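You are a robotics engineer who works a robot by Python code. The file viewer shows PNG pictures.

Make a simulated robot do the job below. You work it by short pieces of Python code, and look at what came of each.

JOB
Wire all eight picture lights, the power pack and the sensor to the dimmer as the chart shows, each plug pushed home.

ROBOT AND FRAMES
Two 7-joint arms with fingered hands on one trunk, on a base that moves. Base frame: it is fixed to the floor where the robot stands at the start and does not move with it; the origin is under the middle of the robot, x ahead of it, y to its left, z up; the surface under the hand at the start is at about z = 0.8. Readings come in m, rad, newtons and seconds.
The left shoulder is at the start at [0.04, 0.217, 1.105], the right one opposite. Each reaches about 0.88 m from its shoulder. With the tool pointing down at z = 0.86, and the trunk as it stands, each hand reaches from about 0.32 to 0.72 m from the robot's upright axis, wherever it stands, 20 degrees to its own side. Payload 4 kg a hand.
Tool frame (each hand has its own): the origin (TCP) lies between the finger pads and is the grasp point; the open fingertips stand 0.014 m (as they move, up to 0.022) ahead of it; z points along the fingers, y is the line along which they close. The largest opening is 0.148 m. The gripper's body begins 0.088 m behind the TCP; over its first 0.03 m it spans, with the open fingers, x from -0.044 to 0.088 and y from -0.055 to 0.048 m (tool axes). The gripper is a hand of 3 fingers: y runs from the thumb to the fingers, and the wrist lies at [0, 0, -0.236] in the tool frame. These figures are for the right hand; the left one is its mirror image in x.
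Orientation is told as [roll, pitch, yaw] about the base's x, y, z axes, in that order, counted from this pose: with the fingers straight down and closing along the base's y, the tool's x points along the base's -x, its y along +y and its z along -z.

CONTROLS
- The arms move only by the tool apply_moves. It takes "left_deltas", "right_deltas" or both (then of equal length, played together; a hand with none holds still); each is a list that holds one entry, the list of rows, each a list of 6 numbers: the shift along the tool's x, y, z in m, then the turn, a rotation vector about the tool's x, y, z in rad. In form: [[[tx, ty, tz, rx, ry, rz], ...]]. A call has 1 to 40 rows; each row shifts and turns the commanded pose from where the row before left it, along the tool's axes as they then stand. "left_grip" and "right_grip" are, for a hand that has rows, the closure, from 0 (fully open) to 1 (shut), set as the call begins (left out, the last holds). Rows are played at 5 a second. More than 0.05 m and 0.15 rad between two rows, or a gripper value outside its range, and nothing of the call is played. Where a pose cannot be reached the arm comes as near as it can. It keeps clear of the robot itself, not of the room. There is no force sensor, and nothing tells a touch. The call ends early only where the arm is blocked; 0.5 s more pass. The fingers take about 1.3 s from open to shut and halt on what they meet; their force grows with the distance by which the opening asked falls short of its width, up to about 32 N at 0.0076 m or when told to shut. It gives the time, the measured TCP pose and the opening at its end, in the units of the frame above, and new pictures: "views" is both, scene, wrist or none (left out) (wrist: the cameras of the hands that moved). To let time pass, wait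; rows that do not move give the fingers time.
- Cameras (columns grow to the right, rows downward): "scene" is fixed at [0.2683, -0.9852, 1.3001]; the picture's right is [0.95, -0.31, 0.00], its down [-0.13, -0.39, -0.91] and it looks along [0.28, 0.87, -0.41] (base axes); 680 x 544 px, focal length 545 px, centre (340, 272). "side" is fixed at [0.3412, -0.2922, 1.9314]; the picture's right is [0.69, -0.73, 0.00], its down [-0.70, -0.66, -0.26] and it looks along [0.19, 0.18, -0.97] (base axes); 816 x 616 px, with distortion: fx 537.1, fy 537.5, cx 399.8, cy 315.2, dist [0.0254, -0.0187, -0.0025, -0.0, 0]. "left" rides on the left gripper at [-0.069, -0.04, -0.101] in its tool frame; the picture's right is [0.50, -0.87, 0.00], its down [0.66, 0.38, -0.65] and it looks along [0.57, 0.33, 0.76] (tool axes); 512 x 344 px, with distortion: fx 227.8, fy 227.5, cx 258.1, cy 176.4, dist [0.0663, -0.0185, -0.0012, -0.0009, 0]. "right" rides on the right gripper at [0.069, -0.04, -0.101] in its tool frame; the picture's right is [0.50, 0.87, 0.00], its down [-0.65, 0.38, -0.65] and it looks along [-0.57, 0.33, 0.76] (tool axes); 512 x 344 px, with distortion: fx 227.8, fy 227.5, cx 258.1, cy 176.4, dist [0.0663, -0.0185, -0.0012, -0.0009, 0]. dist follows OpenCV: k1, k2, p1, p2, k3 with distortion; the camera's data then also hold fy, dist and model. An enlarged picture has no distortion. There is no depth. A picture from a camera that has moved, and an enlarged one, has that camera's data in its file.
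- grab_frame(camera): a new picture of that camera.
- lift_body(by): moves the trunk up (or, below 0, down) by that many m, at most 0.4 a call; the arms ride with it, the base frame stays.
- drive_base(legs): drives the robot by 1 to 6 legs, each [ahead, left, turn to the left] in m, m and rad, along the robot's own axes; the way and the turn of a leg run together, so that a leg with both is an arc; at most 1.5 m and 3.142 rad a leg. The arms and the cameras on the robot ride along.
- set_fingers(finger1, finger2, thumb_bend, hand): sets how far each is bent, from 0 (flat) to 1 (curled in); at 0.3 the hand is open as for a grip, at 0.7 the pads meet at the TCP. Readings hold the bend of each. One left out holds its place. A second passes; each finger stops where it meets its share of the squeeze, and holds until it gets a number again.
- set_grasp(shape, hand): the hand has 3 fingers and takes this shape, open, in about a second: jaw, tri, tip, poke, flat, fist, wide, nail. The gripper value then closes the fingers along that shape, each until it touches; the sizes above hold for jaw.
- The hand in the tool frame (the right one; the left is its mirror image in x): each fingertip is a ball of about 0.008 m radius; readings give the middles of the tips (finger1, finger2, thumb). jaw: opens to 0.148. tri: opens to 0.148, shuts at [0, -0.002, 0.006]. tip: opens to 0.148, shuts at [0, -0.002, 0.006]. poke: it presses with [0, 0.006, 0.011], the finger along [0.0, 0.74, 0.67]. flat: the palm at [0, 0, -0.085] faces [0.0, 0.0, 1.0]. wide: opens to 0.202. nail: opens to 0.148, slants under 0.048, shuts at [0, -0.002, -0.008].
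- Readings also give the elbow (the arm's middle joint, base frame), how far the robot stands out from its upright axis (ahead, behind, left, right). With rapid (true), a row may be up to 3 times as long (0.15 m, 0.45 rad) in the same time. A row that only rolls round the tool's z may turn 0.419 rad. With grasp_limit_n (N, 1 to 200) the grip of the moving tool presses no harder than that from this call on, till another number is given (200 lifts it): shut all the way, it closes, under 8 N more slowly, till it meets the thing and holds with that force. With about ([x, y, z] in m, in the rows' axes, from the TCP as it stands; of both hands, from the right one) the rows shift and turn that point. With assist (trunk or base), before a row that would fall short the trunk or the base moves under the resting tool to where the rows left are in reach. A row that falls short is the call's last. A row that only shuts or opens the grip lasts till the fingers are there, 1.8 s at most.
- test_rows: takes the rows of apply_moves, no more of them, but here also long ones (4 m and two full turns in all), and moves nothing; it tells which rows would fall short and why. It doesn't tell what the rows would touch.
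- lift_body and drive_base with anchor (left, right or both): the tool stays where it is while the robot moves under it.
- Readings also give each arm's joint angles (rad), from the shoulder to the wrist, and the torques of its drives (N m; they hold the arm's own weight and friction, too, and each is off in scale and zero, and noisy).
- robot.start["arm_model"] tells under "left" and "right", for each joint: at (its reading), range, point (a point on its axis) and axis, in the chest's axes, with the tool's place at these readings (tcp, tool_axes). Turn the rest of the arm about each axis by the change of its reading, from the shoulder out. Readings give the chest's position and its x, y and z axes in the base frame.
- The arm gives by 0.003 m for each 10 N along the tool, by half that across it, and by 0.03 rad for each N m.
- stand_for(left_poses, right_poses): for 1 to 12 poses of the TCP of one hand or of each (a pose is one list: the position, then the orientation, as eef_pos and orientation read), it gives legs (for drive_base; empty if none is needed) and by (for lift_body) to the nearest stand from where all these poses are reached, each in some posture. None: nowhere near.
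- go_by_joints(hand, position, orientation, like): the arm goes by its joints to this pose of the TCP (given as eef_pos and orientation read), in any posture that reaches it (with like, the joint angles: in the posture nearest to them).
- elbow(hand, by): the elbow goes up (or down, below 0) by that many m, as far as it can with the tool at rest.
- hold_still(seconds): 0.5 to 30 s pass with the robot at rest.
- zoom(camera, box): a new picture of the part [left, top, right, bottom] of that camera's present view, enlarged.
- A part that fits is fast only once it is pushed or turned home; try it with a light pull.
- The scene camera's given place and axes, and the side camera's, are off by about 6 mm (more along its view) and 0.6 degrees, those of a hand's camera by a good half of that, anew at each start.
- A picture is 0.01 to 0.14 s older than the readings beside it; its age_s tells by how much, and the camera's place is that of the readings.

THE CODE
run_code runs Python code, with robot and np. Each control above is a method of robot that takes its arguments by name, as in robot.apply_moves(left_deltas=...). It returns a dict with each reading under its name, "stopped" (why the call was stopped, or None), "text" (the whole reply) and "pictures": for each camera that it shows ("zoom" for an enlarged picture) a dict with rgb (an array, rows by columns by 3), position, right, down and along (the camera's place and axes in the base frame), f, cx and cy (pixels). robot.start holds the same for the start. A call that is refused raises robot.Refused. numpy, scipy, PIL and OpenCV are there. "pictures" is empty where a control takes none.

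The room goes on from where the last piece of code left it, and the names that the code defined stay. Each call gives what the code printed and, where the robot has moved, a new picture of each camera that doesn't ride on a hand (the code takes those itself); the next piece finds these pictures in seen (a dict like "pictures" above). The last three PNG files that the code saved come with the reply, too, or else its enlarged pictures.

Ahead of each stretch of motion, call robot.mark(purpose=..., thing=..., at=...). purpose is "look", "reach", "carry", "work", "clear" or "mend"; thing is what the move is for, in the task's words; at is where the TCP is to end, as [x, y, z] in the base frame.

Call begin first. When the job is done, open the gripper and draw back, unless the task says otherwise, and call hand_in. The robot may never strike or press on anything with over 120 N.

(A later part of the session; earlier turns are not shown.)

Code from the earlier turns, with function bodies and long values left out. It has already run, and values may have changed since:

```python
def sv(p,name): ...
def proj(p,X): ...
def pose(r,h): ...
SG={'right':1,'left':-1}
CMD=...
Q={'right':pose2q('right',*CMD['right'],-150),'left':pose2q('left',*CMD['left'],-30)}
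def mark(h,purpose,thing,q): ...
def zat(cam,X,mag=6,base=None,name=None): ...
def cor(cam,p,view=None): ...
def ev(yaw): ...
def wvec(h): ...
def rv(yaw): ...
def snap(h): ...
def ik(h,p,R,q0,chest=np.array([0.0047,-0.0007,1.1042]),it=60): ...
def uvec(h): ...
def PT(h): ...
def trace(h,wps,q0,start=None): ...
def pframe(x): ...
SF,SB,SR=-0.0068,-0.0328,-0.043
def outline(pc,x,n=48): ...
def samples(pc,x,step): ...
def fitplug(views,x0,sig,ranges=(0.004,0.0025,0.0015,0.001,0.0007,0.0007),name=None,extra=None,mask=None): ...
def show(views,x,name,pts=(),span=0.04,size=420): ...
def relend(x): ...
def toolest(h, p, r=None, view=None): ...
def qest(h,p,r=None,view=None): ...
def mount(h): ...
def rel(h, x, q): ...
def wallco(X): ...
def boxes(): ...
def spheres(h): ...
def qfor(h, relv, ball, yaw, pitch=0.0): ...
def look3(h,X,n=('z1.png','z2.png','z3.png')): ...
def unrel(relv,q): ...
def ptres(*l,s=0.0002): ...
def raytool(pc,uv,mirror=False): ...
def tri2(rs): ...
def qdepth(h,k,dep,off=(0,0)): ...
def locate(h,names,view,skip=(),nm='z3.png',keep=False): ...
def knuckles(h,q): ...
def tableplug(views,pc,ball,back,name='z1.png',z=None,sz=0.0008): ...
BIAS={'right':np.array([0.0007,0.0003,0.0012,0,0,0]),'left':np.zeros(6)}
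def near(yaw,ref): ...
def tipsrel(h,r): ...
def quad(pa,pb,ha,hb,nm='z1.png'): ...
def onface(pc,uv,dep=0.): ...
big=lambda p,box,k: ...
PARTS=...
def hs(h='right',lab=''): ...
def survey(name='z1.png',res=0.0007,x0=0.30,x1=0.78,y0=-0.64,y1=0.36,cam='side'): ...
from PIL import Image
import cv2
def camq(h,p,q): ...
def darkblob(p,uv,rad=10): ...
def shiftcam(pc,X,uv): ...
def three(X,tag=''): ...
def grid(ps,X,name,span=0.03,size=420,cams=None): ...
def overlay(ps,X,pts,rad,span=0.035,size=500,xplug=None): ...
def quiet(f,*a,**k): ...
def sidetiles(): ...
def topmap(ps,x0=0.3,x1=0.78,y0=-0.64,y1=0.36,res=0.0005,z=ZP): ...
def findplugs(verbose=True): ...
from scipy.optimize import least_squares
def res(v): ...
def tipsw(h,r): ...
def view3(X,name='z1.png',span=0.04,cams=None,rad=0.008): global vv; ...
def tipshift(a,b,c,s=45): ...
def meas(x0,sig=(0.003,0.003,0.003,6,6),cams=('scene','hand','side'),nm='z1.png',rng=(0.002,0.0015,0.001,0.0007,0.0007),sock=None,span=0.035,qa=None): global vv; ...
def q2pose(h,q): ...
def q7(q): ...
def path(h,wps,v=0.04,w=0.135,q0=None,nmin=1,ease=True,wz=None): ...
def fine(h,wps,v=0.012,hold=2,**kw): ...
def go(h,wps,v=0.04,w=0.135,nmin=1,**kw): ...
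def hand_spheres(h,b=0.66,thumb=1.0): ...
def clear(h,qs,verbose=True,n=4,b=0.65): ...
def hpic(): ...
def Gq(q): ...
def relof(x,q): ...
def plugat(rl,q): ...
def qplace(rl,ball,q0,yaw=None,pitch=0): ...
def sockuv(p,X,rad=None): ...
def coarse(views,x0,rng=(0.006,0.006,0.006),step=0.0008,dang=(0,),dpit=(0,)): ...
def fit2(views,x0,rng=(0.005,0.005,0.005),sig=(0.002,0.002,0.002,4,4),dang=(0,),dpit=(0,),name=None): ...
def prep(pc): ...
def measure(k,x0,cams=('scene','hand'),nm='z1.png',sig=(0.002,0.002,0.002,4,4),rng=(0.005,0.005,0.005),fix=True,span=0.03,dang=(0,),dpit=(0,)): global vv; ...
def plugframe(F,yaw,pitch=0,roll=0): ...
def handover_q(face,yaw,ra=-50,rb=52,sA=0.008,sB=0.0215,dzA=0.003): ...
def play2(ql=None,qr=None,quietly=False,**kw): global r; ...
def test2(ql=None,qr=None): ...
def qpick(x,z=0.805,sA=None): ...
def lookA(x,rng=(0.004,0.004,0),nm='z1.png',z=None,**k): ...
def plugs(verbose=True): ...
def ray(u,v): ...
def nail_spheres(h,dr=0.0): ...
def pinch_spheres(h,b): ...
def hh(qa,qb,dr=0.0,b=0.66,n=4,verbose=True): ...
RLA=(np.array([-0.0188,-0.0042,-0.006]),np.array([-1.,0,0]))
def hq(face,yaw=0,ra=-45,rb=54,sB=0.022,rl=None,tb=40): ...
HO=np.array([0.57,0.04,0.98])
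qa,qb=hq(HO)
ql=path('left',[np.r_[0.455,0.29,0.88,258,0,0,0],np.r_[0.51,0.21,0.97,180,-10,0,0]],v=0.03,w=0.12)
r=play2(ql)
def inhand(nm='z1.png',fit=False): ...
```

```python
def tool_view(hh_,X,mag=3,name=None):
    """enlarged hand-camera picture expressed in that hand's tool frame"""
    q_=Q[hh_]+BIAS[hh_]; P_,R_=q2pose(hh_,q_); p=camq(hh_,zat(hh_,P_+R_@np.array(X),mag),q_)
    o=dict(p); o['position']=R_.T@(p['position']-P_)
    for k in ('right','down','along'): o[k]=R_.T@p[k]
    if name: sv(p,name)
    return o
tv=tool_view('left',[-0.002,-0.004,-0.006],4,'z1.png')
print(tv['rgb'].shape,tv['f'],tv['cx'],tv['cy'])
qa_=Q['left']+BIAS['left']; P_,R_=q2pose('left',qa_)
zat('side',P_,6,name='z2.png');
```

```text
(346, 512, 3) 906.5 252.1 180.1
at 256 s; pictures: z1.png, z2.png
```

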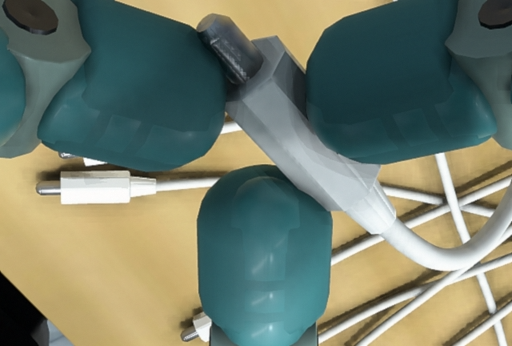

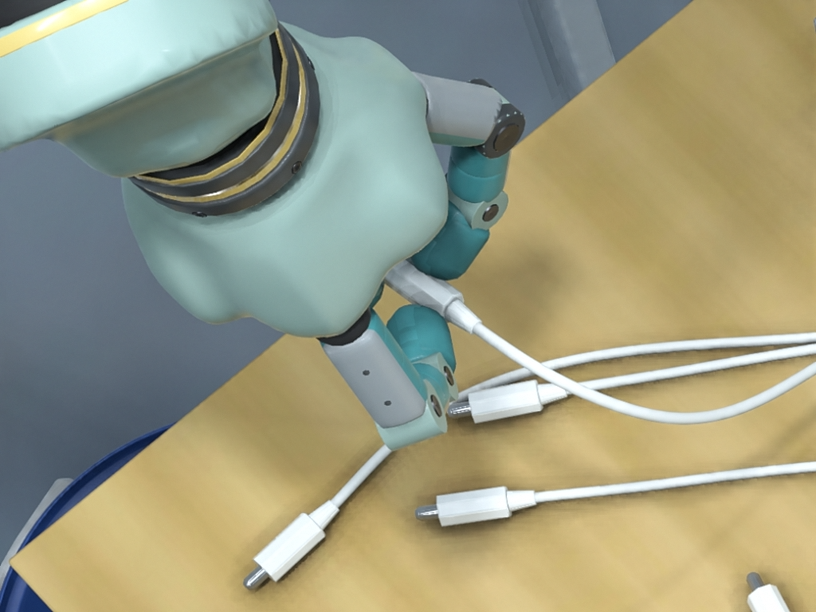

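```python
q_=Q['left']+BIAS['left']; x=plugat(RLA,q_); x[4]=-x[4]; Xc=x[:3]-0.02*ev(x[3])
vv=[camq('left',zat('left',Xc,3.5),q_),cor('side',zat('side',Xc,6))]
x=fit2(vv,x,(0.003,0.003,0.003),(0.002,0.002,0.002,5,5),dang=(0,5,10,15),dpit=(-10,-5,0,5)); show(vv,x,'z1.png',span=0.035,size=520); print(relof(x,q_))
for z in (1.02,1.06,1.10):
  for x_,y in ((0.57,0.04),(0.57,0.08),(0.60,0.08),(0.60,0.12)):
    qa,qb=hq(np.array([x_,y,z]))
    ql=path('left',[qa]); qr=path('right',[qb+np.r_[-0.03,-0.03,0.02,0,0,0,0],qb])
    print(x_,y,z,len(ql),test2(ql,qr)[:130])
```

```text
plug [0.5156 0.2285 0.9851] yaw 94.5 pitch 0.3 sd [0.5 0.5 1.2 1.  2.3] n [(32, 0.19), (41, 0.22)]
(array([-0.0178, -0.0039, -0.0054]), array([-0.9968,  0.0789, -0.0086]))
0.57 0.04 1.02 14 every row is in reach
0.57 0.08 1.02 14 every row is in reach
0.6 0.08 1.02 14 every row is in reach
0.6 0.12 1.02 14 every row is in reach
0.57 0.04 1.06 14 every row is in reach
0.57 0.08 1.06 14 every row is in reach
0.6 0.08 1.06 14 every row is in reach
0.6 0.12 1.06 14 every row is in reach
0.57 0.04 1.1 14 every row is in reach
0.57 0.08 1.1 14 every row is in reach
0.6 0.08 1.1 14 every row is in reach
0.6 0.12 1.1 14 every row is in reach
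at 256 s; pictures: scene, side, z1.png
```

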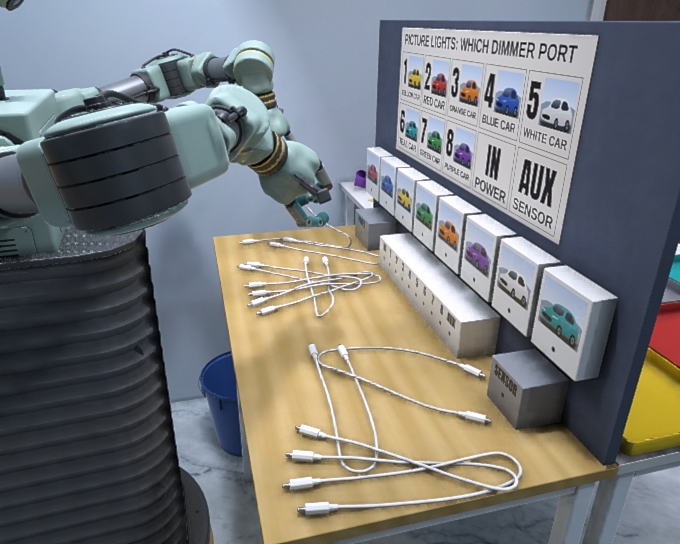

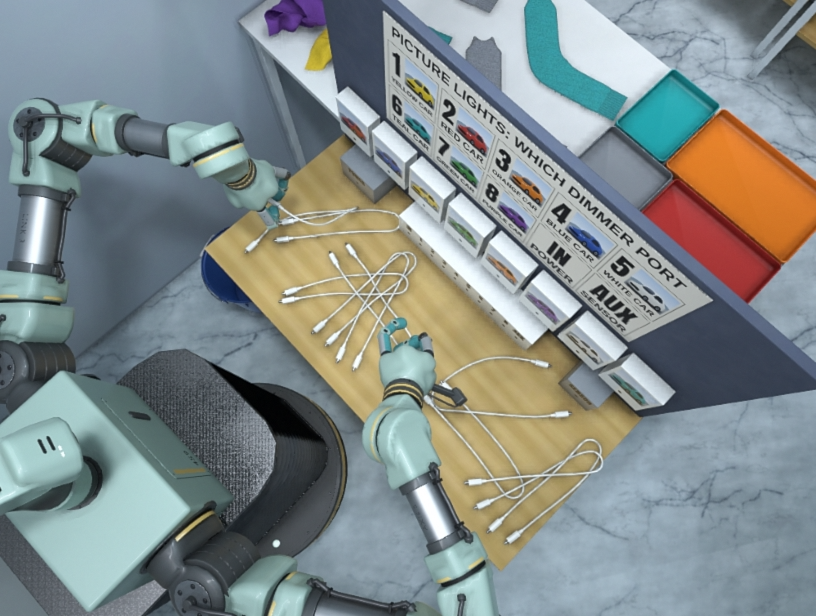

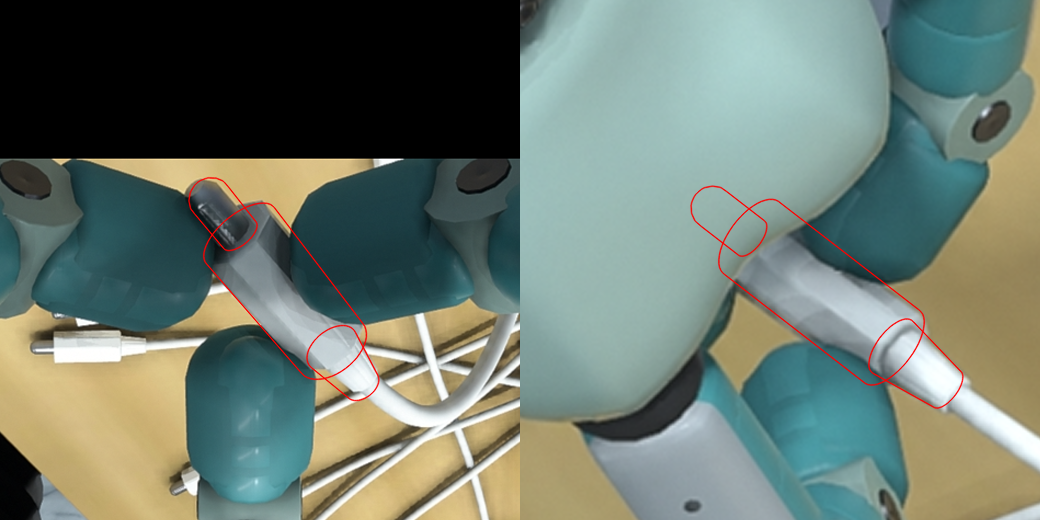

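```python
HO=np.array([0.59,0.08,1.03]); qa,qb=hq(HO)
def bback(qb,d,ang=50):
    a=np.radians(qb[5]); n=np.cos(a)*np.array([0,0,1.])-np.sin(a)*ev(qb[3]+90); t=np.radians(ang)
    o=qb.copy(); o[:3]+=d*(np.cos(t)*n-np.sin(t)*ev(qb[3])); return o
ql=path('left',[np.r_[0.555,0.15,1.02,135,-25,0,0],qa-BIAS['left']],v=0.03,w=0.12)
qr=path('right',[bback(qb,0.09)-BIAS['right']],nmin=len(ql))
print(len(ql),len(qr)); hh(ql,qr,b=0.62)
mark('left','carry','cable plug to the right hand',qa)
r=play2(ql,qr); print(r['left_fingertips'])
h='right'
p1=inhand('z1.png'); p2=robot.grab_frame(camera='right')['pictures']['right']; Image.fromarray(p2['rgb']).resize((1024,688),Image.LANCZOS).save('z2.png')
```

```text
15 15
[]
left t 260.3 rows 15 err [2.  3.4 2.5] [ 4. -3. -4.] q [ 1.57  0.61 -1.28  1.34 -1.52  1.56 -1.3 ] [0.72, 0.72, 0.59]
right t 260.3 rows 15 err [ 0.6 -0.7  4.1] [ 1. -2. -0.] q [ 1.84  0.61 -1.62  2.31 -2.7   1.12  2.14] [0.62, 0.62, 1.0]
[[-0.0121, 0.0071, -0.0095], [0.0129, 0.0076, -0.0087], [0.0002, -0.016, -0.0079]]
at 260 s; pictures: scene, side, z1.png, z2.png
```

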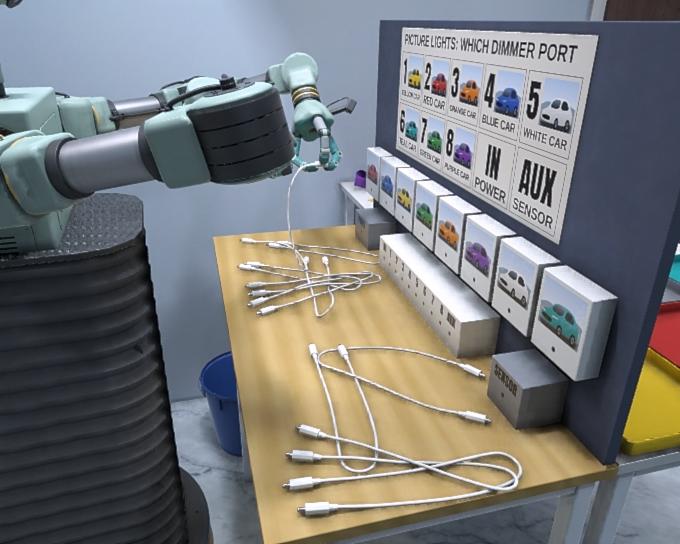

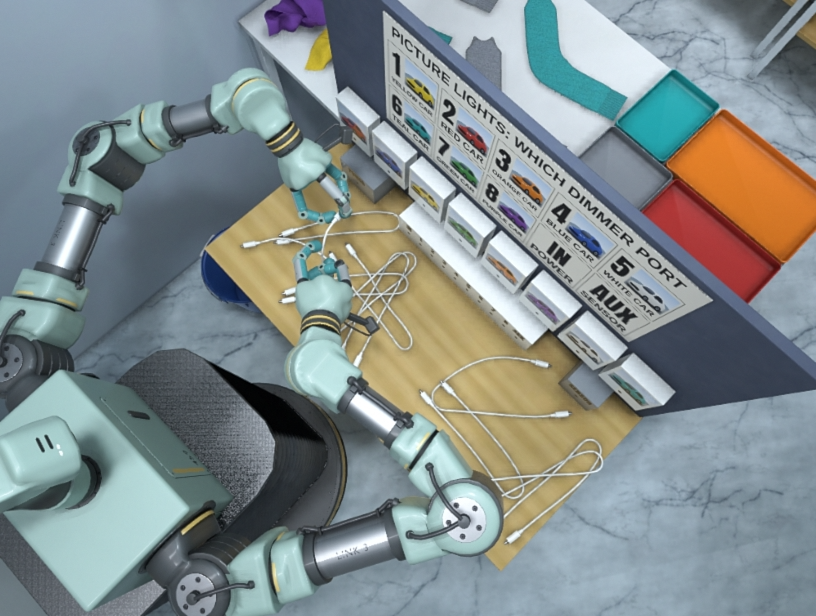

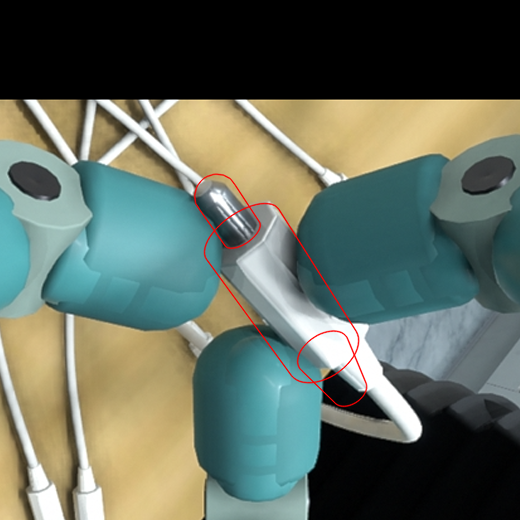

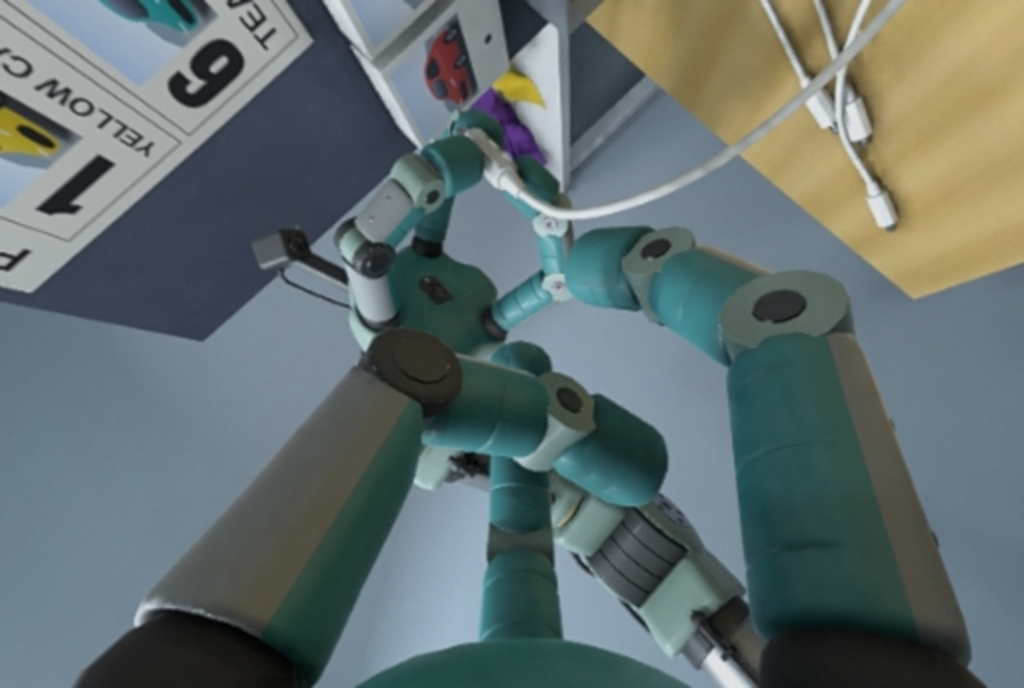

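```python
def qact(hh_):
    """commanded orientation, measured position"""
    q=Q[hh_].copy(); q[:3]+=pose(r,hh_)[0]-CMD[hh_][0]; return q
def views4(Xc,cams=('left','right','scene','side'),mag=3.5):
    return [camq(c,zat(c,Xc,mag),qact(c)) if c in ('left','right') else cor(c,zat(c,Xc,6)) for c in cams]
x=plugat(RLA,qact('left')); x[4]=-x[4]; Xc=x[:3]-0.02*ev(x[3]); print(x)
vv=views4(Xc)
x1=fit2([vv[0],vv[2],vv[3]],x,(0.003,0.003,0.003),(0.002,0.002,0.002,5,5),dang=(-5,0,5,10),dpit=(-15,-10,-5,0,5)); show(vv,x1,'z1.png',span=0.035,size=400); print(relof(x1,qact('left')))
```

```text
[ 0.6021  0.0827  1.0305 -0.     -0.    ]
plug [0.604  0.0833 1.0278] yaw 7.0 pitch 6.1 sd [0.5 0.5 0.7 1.3 1.6] n [(31, 0.16), (16, 0.33), (37, 0.27)]
(array([-0.0207, -0.0018, -0.0045]), array([-0.9869,  0.161 , -0.0111]))
at 260 s; pictures: z1.png
```

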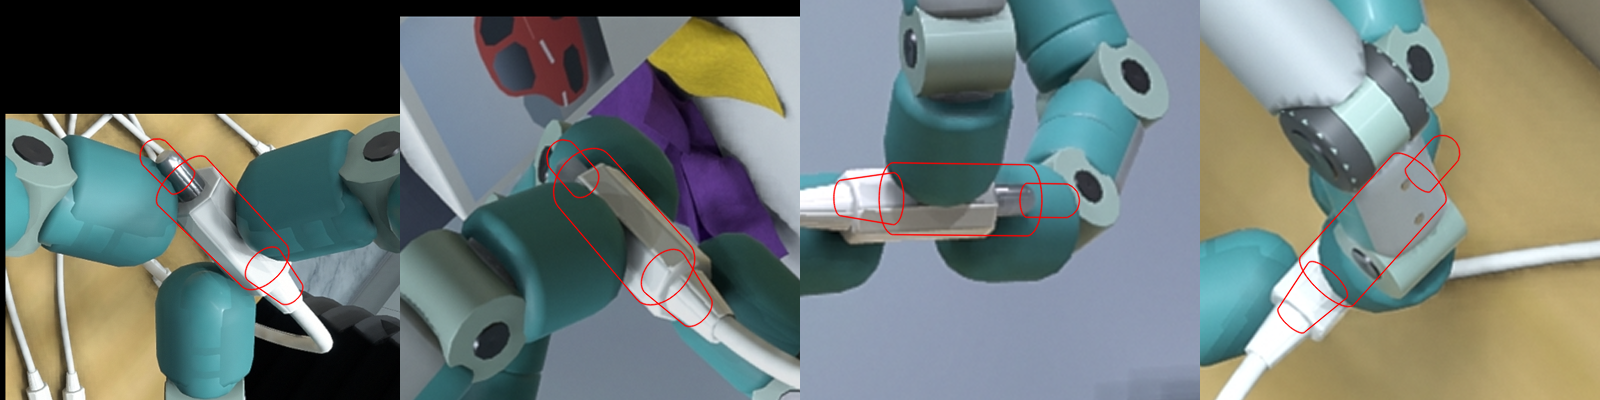

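```python
x=x1.copy(); x[:3]-=0.006*ev(x[3])
x1=fitplug([vv[0],vv[2],vv[3]],x,(0.002,0.002,0.002,5,5),ranges=(0.0015,0.001,0.0007,0.0006))
x2=fitplug([vv[1],vv[2],vv[3]],x,(0.002,0.002,0.002,5,5),ranges=(0.0015,0.001,0.0007,0.0006))
x3=fitplug(vv,x,(0.002,0.002,0.002,5,5),ranges=(0.0015,0.001,0.0007,0.0006))
show(vv,x3,'z1.png',span=0.03,size=400); print(relof(x1,qact('left')))
```

```text
plug [0.5971 0.0822 1.0283] yaw 5.6 pitch 4.3 sd [0.5 0.5 1.  1.1 1.9] n [(23, 0.14), (18, 0.17), (38, 0.18)]
plug [0.5971 0.0828 1.0275] yaw 6.6 pitch 5.7 sd [0.6 0.8 1.2 1.5 2.3] n [(17, 0.52), (18, 0.11), (35, 0.18)]
plug [0.5974 0.0823 1.0283] yaw 6.2 pitch 5.4 sd [0.6 0.5 0.7 1.1 1.7] n [(23, 0.17), (14, 0.28), (25, 0.48), (35, 0.16)]
(array([-0.0138, -0.003 , -0.0041]), array([-0.9924,  0.1224, -0.0152]))
at 260 s; pictures: z1.png
```

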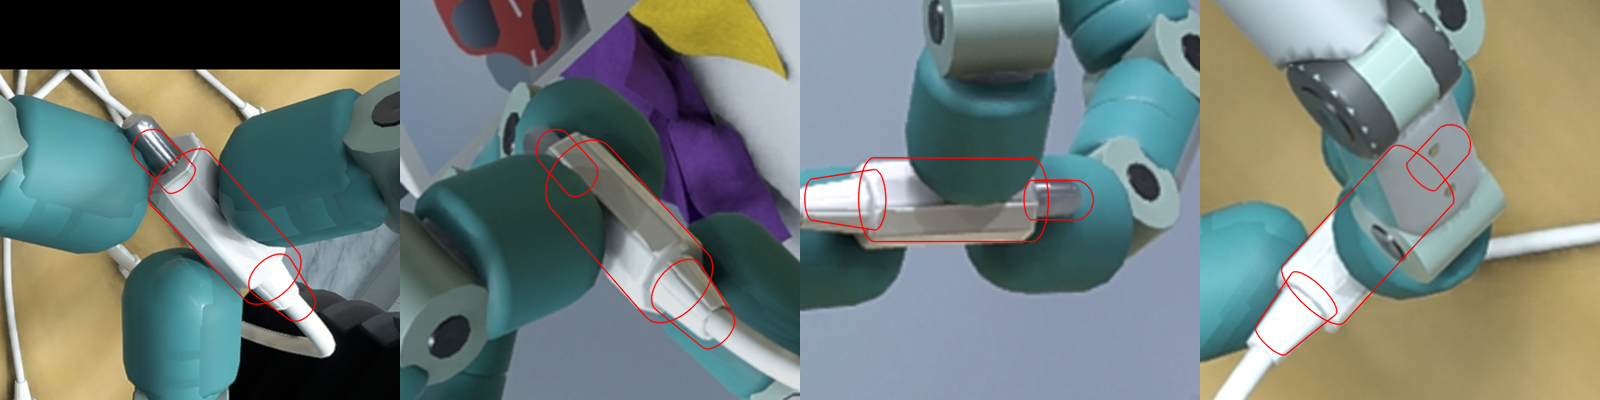

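```python
xw=fitplug([vv[2],vv[3]],x3,(0.002,0.002,0.002,3,3),ranges=(0.001,0.0007,0.0006))
xs_=xw.copy(); xs_[:3]+=0.002*ev(6)
xB=fit2([vv[1]],xs_,(0.003,0.003,0.003),(0.002,0.002,0.002,1,1))
xs_=xw.copy(); xs_[:3]+=0.004*ev(6)
xA=fit2([vv[0]],xs_,(0.002,0.002,0.002),(0.002,0.002,0.002,1,1)); print(relof(xA,qact('left')))
show([vv[1]],xB,'z1.png',span=0.03,size=500); show([vv[0]],xA,'z2.png',span=0.03,size=500)
Image.fromarray(np.hstack([np.array(Image.open(n).convert('RGB')) for n in('z1.png','z2.png')])).save('z1.png')
def qgrab(xB,sB=0.0215,rb=54,yaw=0,tb=40):
    o,G=pframe(xB); return np.r_[o-(0.0068+sB)*G[:,0],yaw+360,tb,rb,180]
qb=qgrab(xB); eB=qact('right')-Q['right']; print(qb,eB)
mark('right','reach','cable plug in the left hand',qb)
r=play2(None,path('right',[bback(qb,0.02)-eB],v=0.025),grasp_limit_n=16)
def tipview(X,name='z2.png',span=0.035,cams=('left','right','scene','side'),rad=0.008,size=400):
    global vv
    vv=views4(X,cams); Image.fromarray(np.hstack(overlay(vv,X,tipsw('right',r)[:2],rad,span=span,size=size))).save(name)
tipview(qb[:3])
```

```text
plug [0.5968 0.0826 1.0279] yaw 6.2 pitch 4.9 sd [0.6 0.7 1.1 1.4 2.1] n [(18, 0.11), (37, 0.17)]
plug [0.6011 0.0801 1.031 ] yaw 6.2 pitch 4.6 sd [1.2 1.7 0.7 1.  0.9] n [(38, 0.15)]
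plug [0.6011 0.0827 1.0281] yaw 6.2 pitch 4.9 sd [1.1 0.8 1.4 0.9 1. ] n [(29, 0.09)]
(array([-0.0178, -0.0025, -0.0043]), array([-0.9906,  0.1362, -0.0162]))
[  0.573    0.0771   1.0333 360.      40.      54.     180.    ] [ 0.0006 -0.0007  0.0041  0.      0.      0.      0.    ]
right t 261.6 rows 4 err [-0.3 -0.   3.4] [ 2. -1. -0.] q [ 1.77  0.5  -1.65  2.07 -2.69  1.    2.09] [0.62, 0.62, 0.99]
at 262 s; pictures: scene, side, z1.png, z2.png
```

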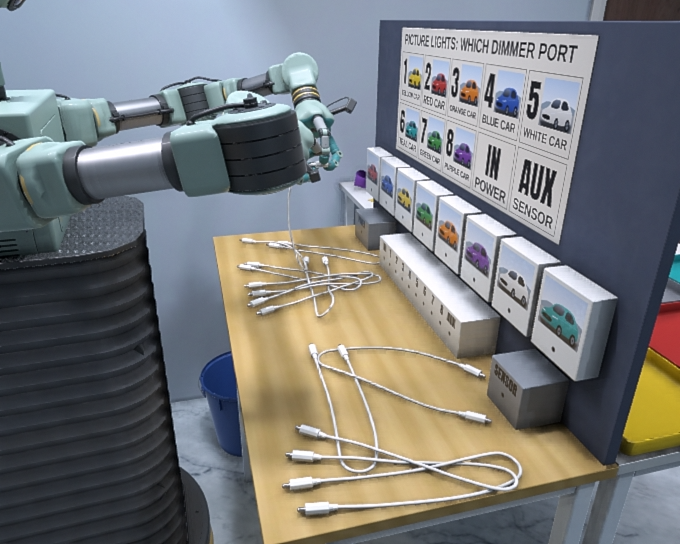

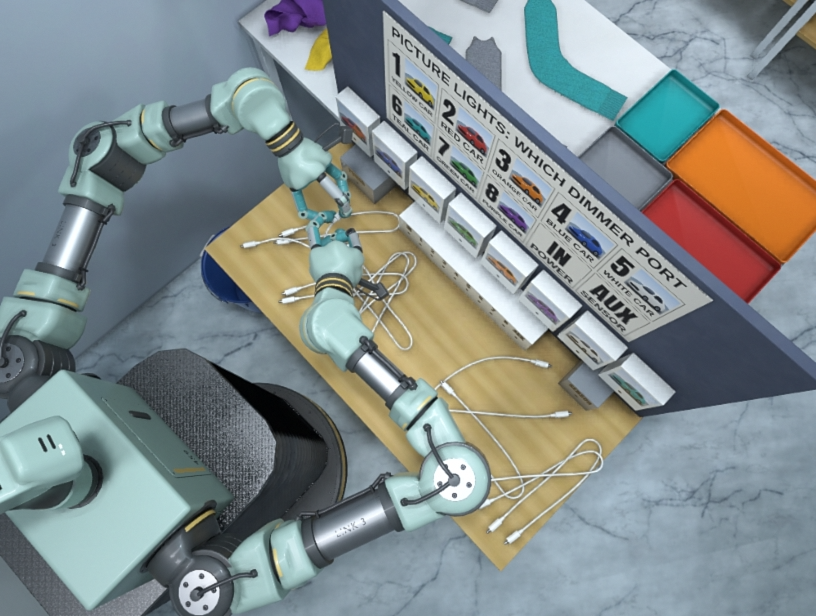

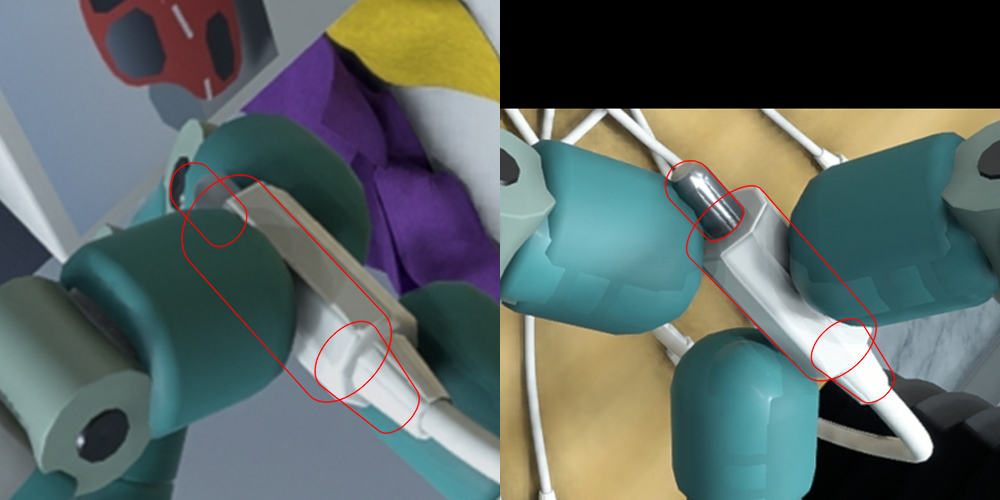

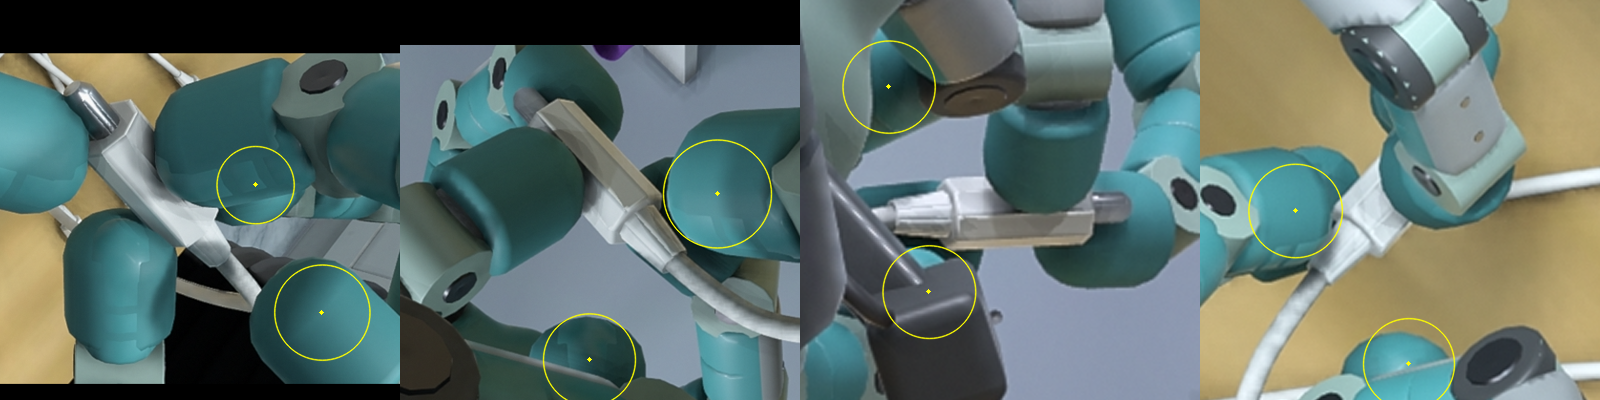

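```python
print(PARTS,SR)
Xc=xw[:3]-0.018*ev(6)+[0.003,0,0]
vv=views4(Xc,mag=5)
def crop(pc,X,span,size):
    c=proj(pc,X); sc=pc['f']/((X-pc['position'])@pc['along']); s=span*sc; k=size/(2*s)
    im=cv2.warpAffine(np.ascontiguousarray(pc['rgb']),np.array([[k,0,(s-c[0]+0.5)*k-0.5],[0,k,(s-c[1]+0.5)*k-0.5]]),(size,size),flags=cv2.INTER_CUBIC)
    o=dict(pc); o['rgb']=im; o['f']=pc['f']*k; o['cx']=(pc['cx']+s-c[0]+0.5)*k-0.5; o['cy']=(pc['cy']+s-c[1]+0.5)*k-0.5; return o
cv_=[crop(p,Xc,0.024,760) for p in vv]
Image.fromarray(np.hstack([cv_[0]['rgb'],cv_[1]['rgb']])).save('z1.png'); Image.fromarray(np.hstack([cv_[2]['rgb'],cv_[3]['rgb']])).save('z2.png')
```

```text
{'body': ((-0.0068, 0.0061), (-0.0323, 0.0061)), 'rel': ((-0.0323, 0.0044), (-0.042199999999999994, 0.003)), 'pin': ((0, 0.0029), (-0.0068, 0.0029))} -0.043
at 262 s; pictures: z1.png, z2.png
```

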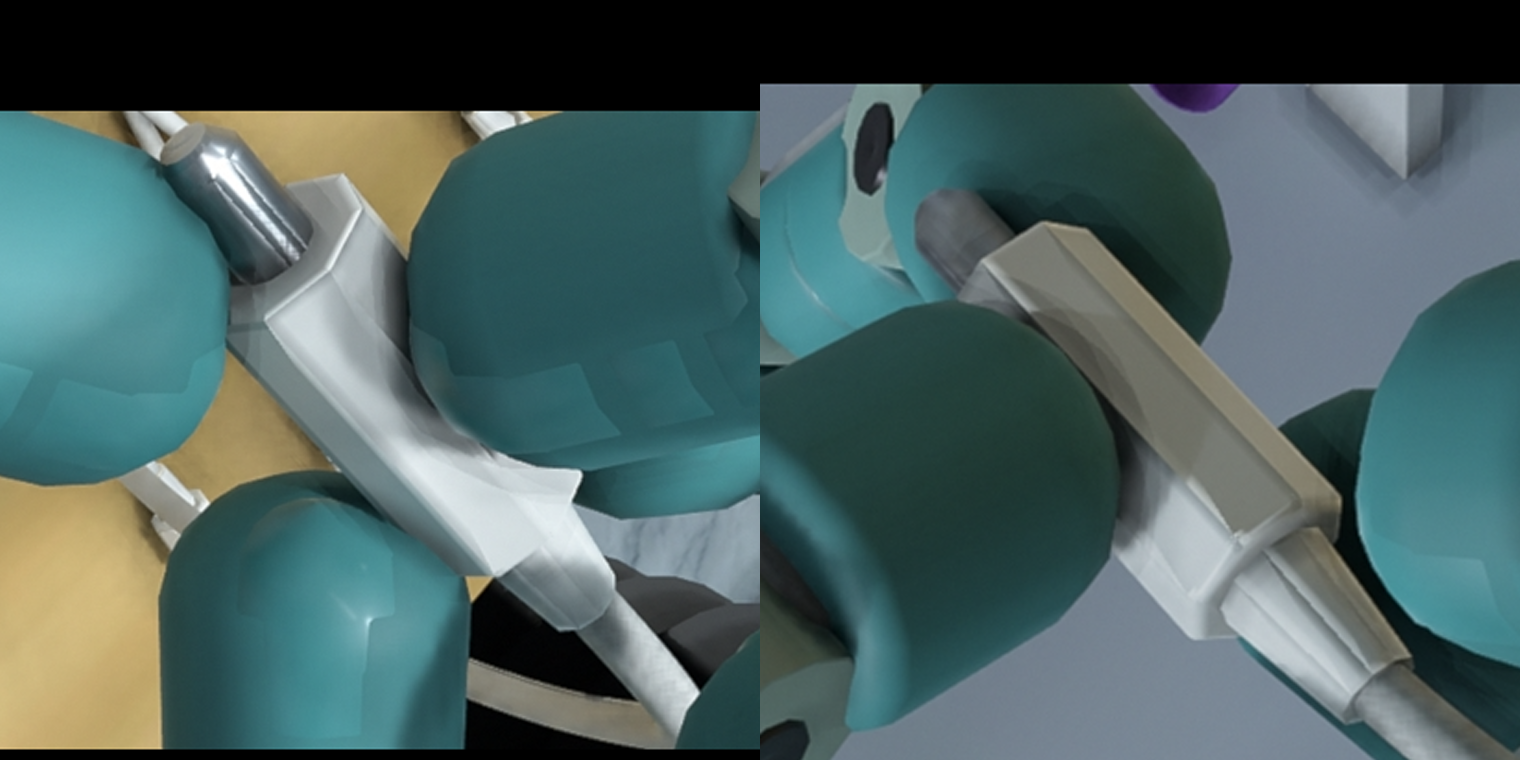

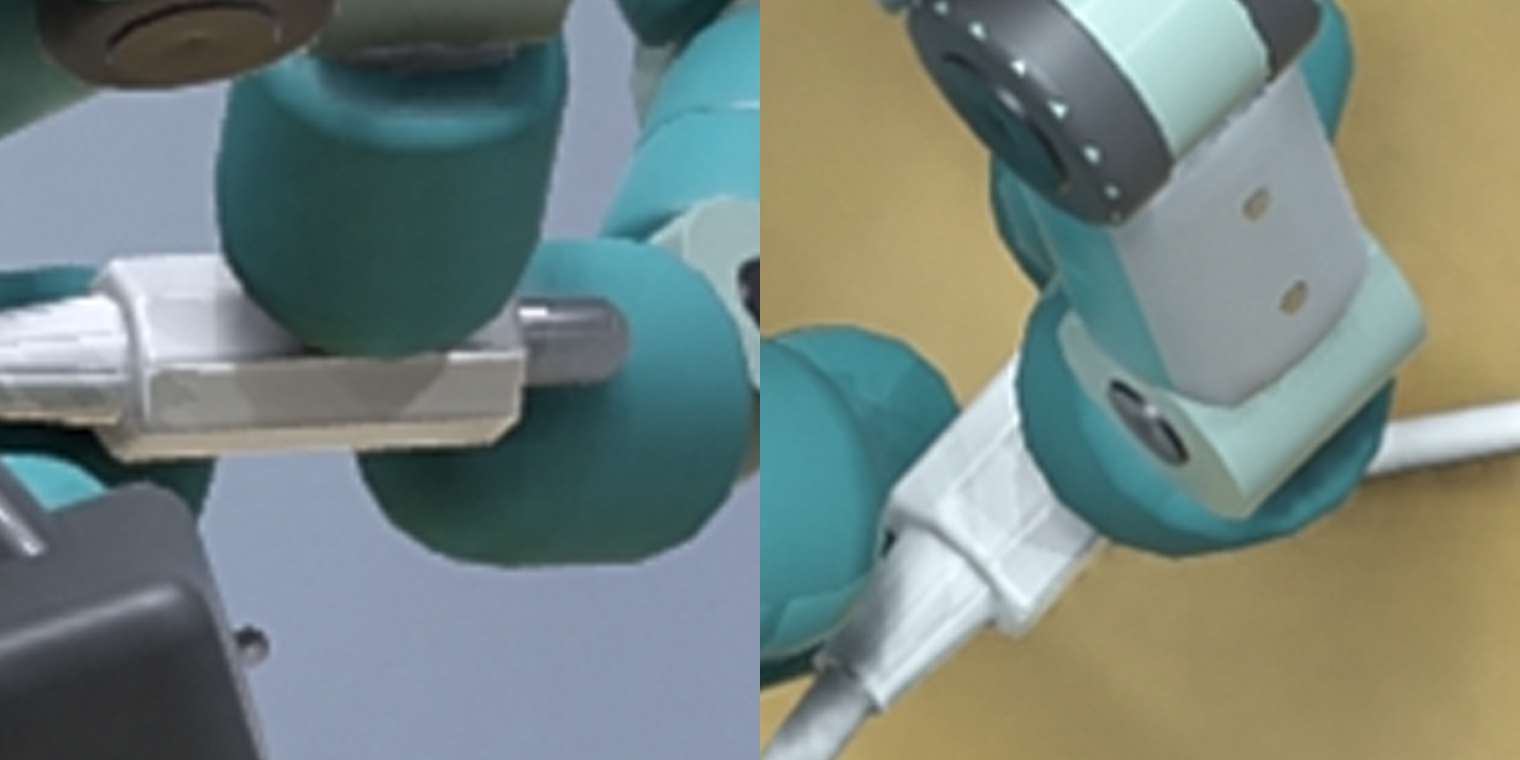

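```python
def clickfit(pc,clicks,x0,sig=(0.003,0.003,0.003,1.5,1.5),px=4):
    def rs(x):
        o,G=pframe(x); return np.r_[np.concatenate([(proj(pc,o+s*G[:,0])-np.array(uv))/px for s,uv in clicks]),(x-x0)/np.array(sig)]
    s=least_squares(rs,x0,x_scale=[1e-3]*3+[2,2]); print(np.round(s.fun,1)); return s.x
x0=xw.copy(); x0[0]+=0.0025
xc=clickfit(cv_[1],[(-0.0068,(1022-760,264)),(-0.0323,(1268-760,567)),(-0.0422,(1380-760,690))],x0); print(xc)
xB=fitplug([vv[1]],xc,(0.002,0.002,0.002,1.5,1.5),ranges=(0.0007,0.0006,0.0005))
xA=fitplug([vv[0]],xA,(0.002,0.002,0.002,1.5,1.5),ranges=(0.0007,0.0006,0.0005))
xw=fitplug(vv[2:],xw,(0.002,0.002,0.002,3,3),ranges=(0.0007,0.0006,0.0005))
ims=[]
for p,x in zip(vv,(xA,xB,xw,xw)):
    show([p],x,'z1.png',span=0.032,size=400); ims.append(np.array(Image.open('z1.png').convert('RGB')))
Image.fromarray(np.hstack(ims)).save('z1.png')
nB=np.array([0,-np.sin(np.radians(54)),np.cos(np.radians(54))]); lB=np.cross(nB,[1,0,0])
print(lB,[np.round(np.array([[1,0,0],nB,lB])@(x[:3]-xw[:3])*1000,1) for x in (xA,xB)])
```

```text
[ 0.3  1.   0.8 -0.6 -1.1 -0.3 -0.9 -2.6  0.3 -1.1  0.2]
[0.5966 0.0747 1.0287 4.5861 5.1789]
plug [0.5967 0.0747 1.029 ] yaw 4.6 pitch 5.3 sd [1.3 1.9 0.8 1.5 1.3] n [(12, 0.04)]
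plug [0.6012 0.0828 1.0279] yaw 5.7 pitch 4.6 sd [1.1 0.8 1.4 1.1 1.3] n [(35, 0.07)]
plug [0.5972 0.0827 1.0282] yaw 6.2 pitch 4.8 sd [0.5 0.7 1.1 1.4 1.9] n [(21, 0.11), (37, 0.16)]
[-0.      0.5878  0.809 ] [array([ 4. , -0.2, -0.2]), array([-0.5,  7. , -4. ])]
at 262 s; pictures: z1.png
```

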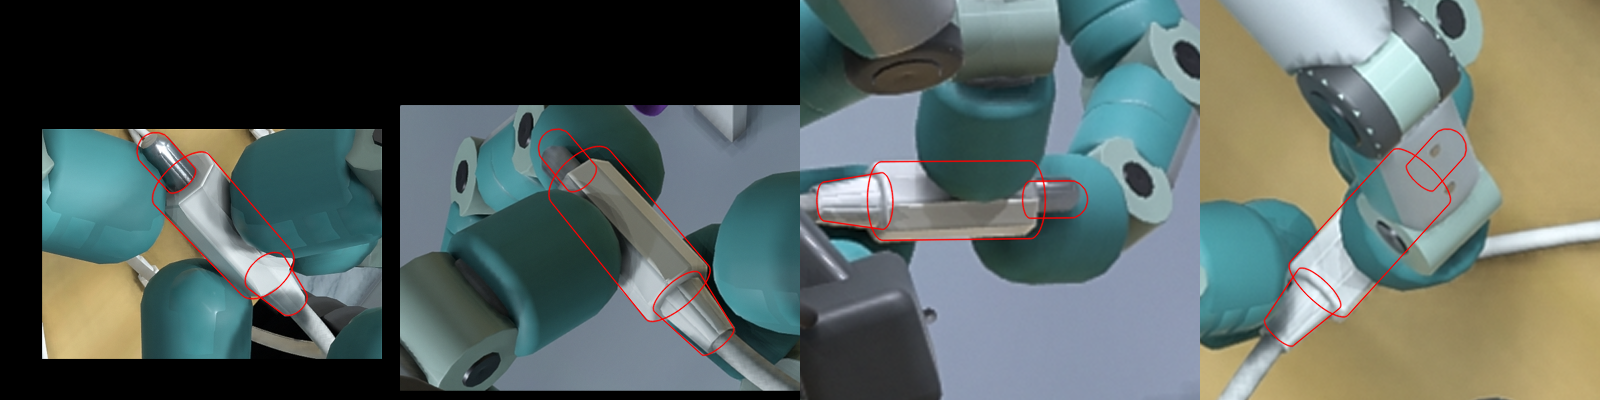

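```python
xB=xw.copy(); xB[:3]+=0.0015*np.array([1,0,0])+0.0018*nB-0.0011*lB
qb=qgrab(xB); eB=qact('right')-Q['right']; print(qb,eB)
qs=path('right',[qb-eB],v=0.012); r=play2(None,np.vstack([qs,qs[-1:]]))
tipview(qb[:3],span=0.03,cams=('left','right','side'),size=520,rad=0.0095)
```

```text
[  0.5706   0.0776   1.0307 360.      40.      54.     180.    ] [-0.0003 -0.      0.0034  0.      0.      0.      0.    ]
right t 262.5 rows 3 err [0.5 0.2 3. ] [-1. -1. -2.] q [ 1.74  0.46 -1.65  2.01 -2.7   0.98  2.08] [0.62, 0.62, 1.0]
at 263 s; pictures: scene, side, z2.png
```

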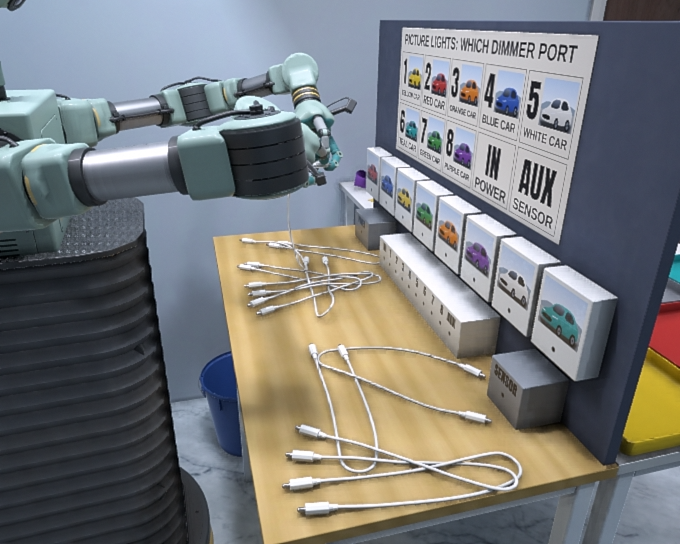

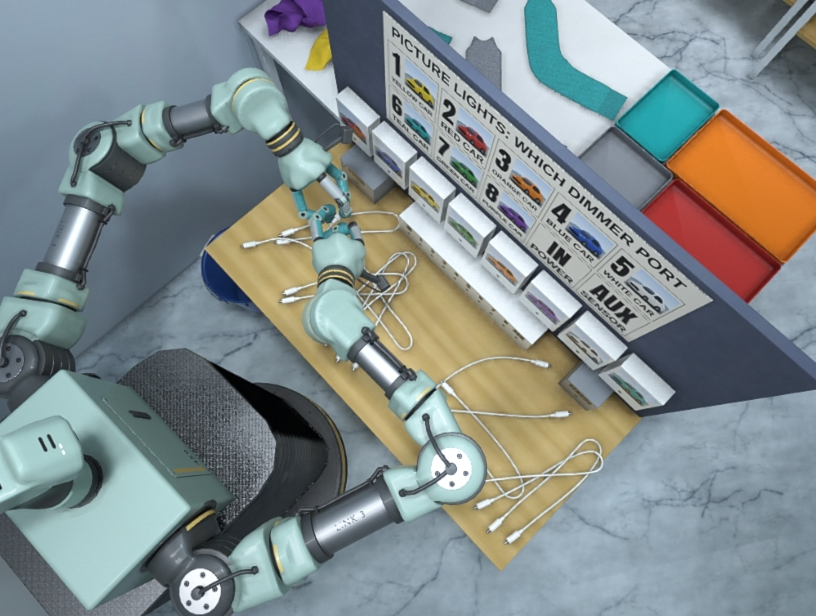

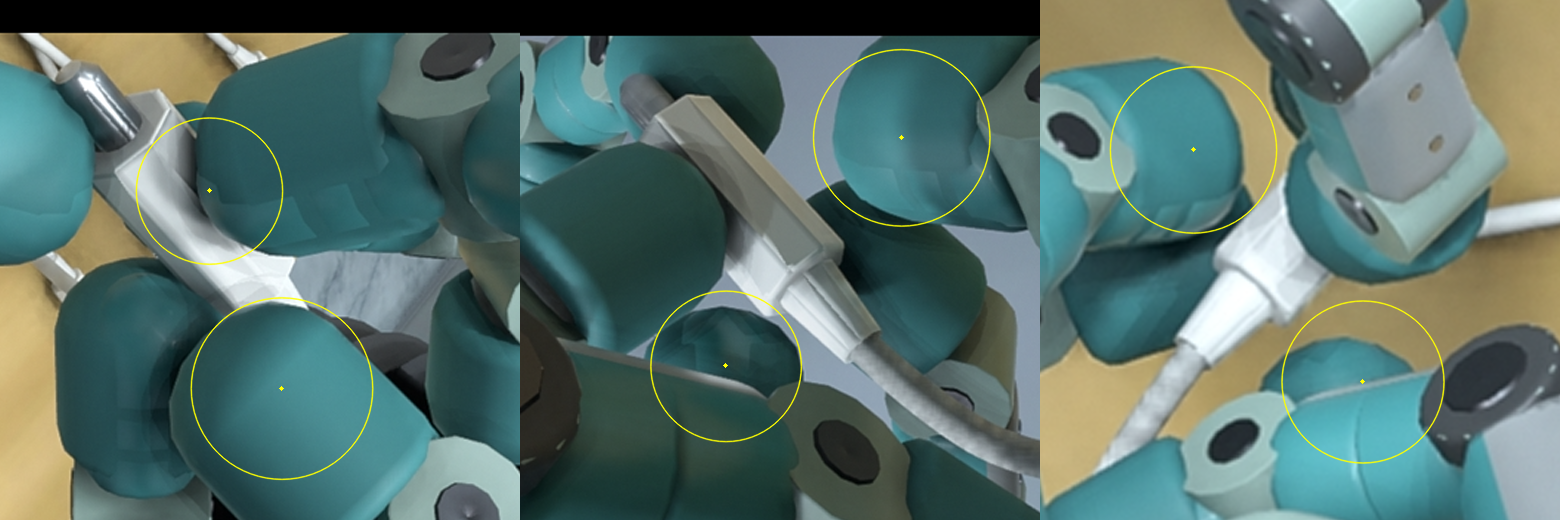

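```python
q=Q['right'].copy(); q[:3]+=0.0012*np.array([1,0,0])-0.0007*nB
r=play2(None,[q,q]); QB_HO=Q['right'].copy(); QA_HO=Q['left'].copy()
r=robot.set_fingers(finger1=0.70,finger2=0.70,hand='right'); print(r['right_bend'],r['right_fingertips'],r['left_fingertips'])
tipview(qb[:3],span=0.03,cams=('left','right','side'),size=520,rad=0.008)
```

```text
right t 263.2 rows 2 err [0.4 0.7 1.9] [ 2. -0. -1.] q [ 1.73  0.46 -1.64  2.   -2.7   0.98  2.08] [0.62, 0.62, 1.0]
[0.67, 0.65, 1.0] [[0.0097, 0.0055, 0.0082], [-0.0125, 0.0061, 0.0092], [0.0001, 0.028, -0.0377]] [[-0.0127, 0.0071, -0.0085], [0.0129, 0.0076, -0.0087], [0.0002, -0.016, -0.0079]]
at 264 s; pictures: scene, side, z2.png
```

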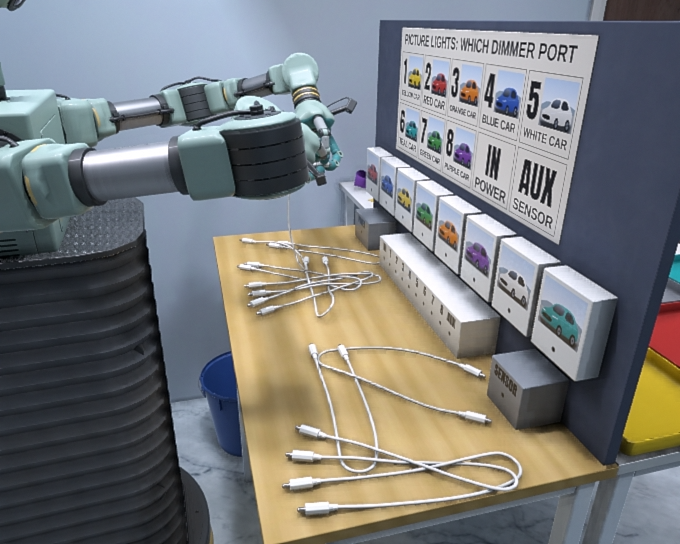

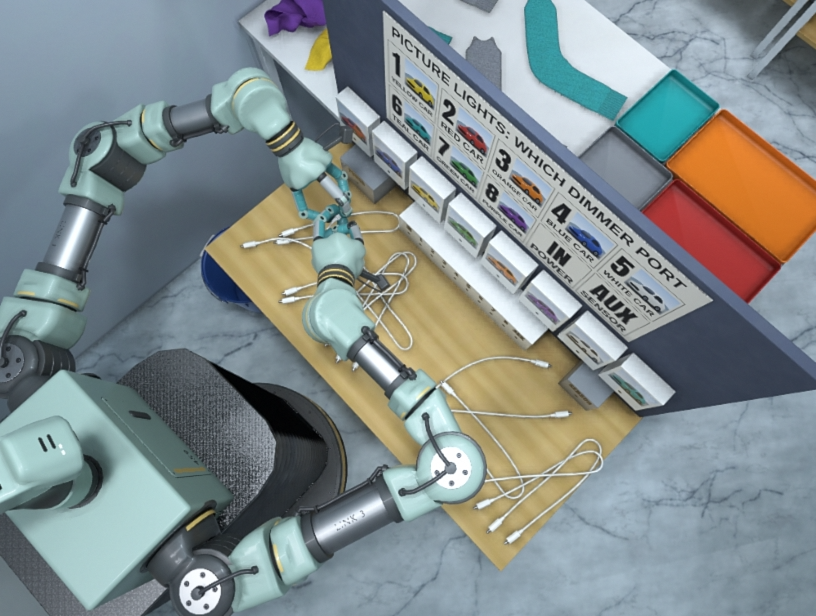

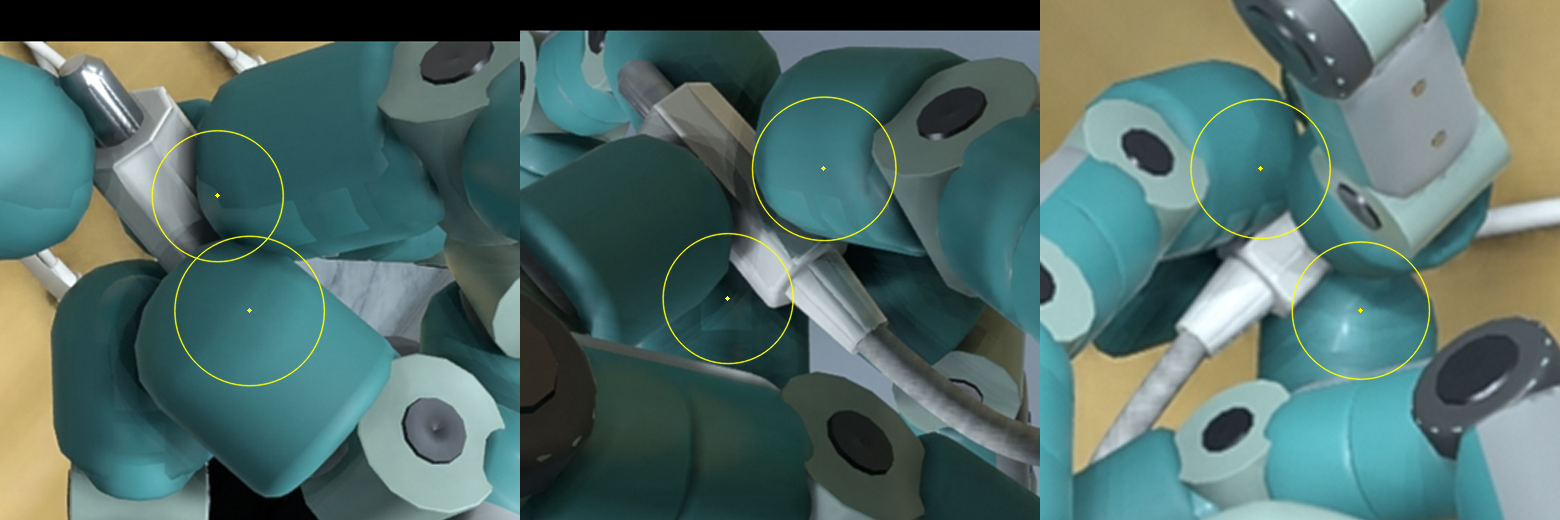

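```python
def aback(qa,f,u,l=0):
    P_,R_=q2pose('left',qa); o=qa.copy(); o[:3]+=R_@np.array([-f,l,-u]); return o
qa=Q['left'].copy()
wp=[aback(qa,0.018,0.001,0.001),aback(qa,0.032,0.015,0.001),aback(qa,0.035,0.05,0.0)]
ql=path('left',wp,v=0.015)
qa_n,qb_n=hq(HO,sB=0.019)
hh(ql-qa+qa_n,[qb_n]*len(ql),dr=0.005,b=0.67,n=6)
mark('left','clear','cable plug handed to the right hand',wp[-1])
r=play2([qa]*2,None,left_grip=0.81); print(r['left_fingertips'],r['right_fingertips'])
tipview(qb[:3],span=0.03,cams=('left','right','side'),size=520,rad=0.008)
```

```text
[(('frT', 'fT1'), np.float64(3.3)), (('frT', 'fT-1'), np.float64(3.4)), (('fr0', 'fT-1'), np.float64(5.4)), (('fr0', 'fT1'), np.float64(6.2)), (('thT', 'fT-1'), np.float64(6.8)), (('th0', 'thumbk'), np.float64(7.5))]
left t 266.8 rows 2 err [0.8 3.  2.6] [ 5. -2. -5.] q [ 1.58  0.61 -1.28  1.34 -1.52  1.57 -1.29] [0.68, 0.68, 0.56]
[[-0.0193, 0.0112, -0.0077], [0.0194, 0.011, -0.0082], [0.0001, -0.0227, -0.0083]] [[0.0075, 0.0042, 0.0056], [-0.0149, 0.0057, 0.0108], [-0.0001, 0.0282, -0.0395]]
at 267 s; pictures: scene, side, z2.png
```

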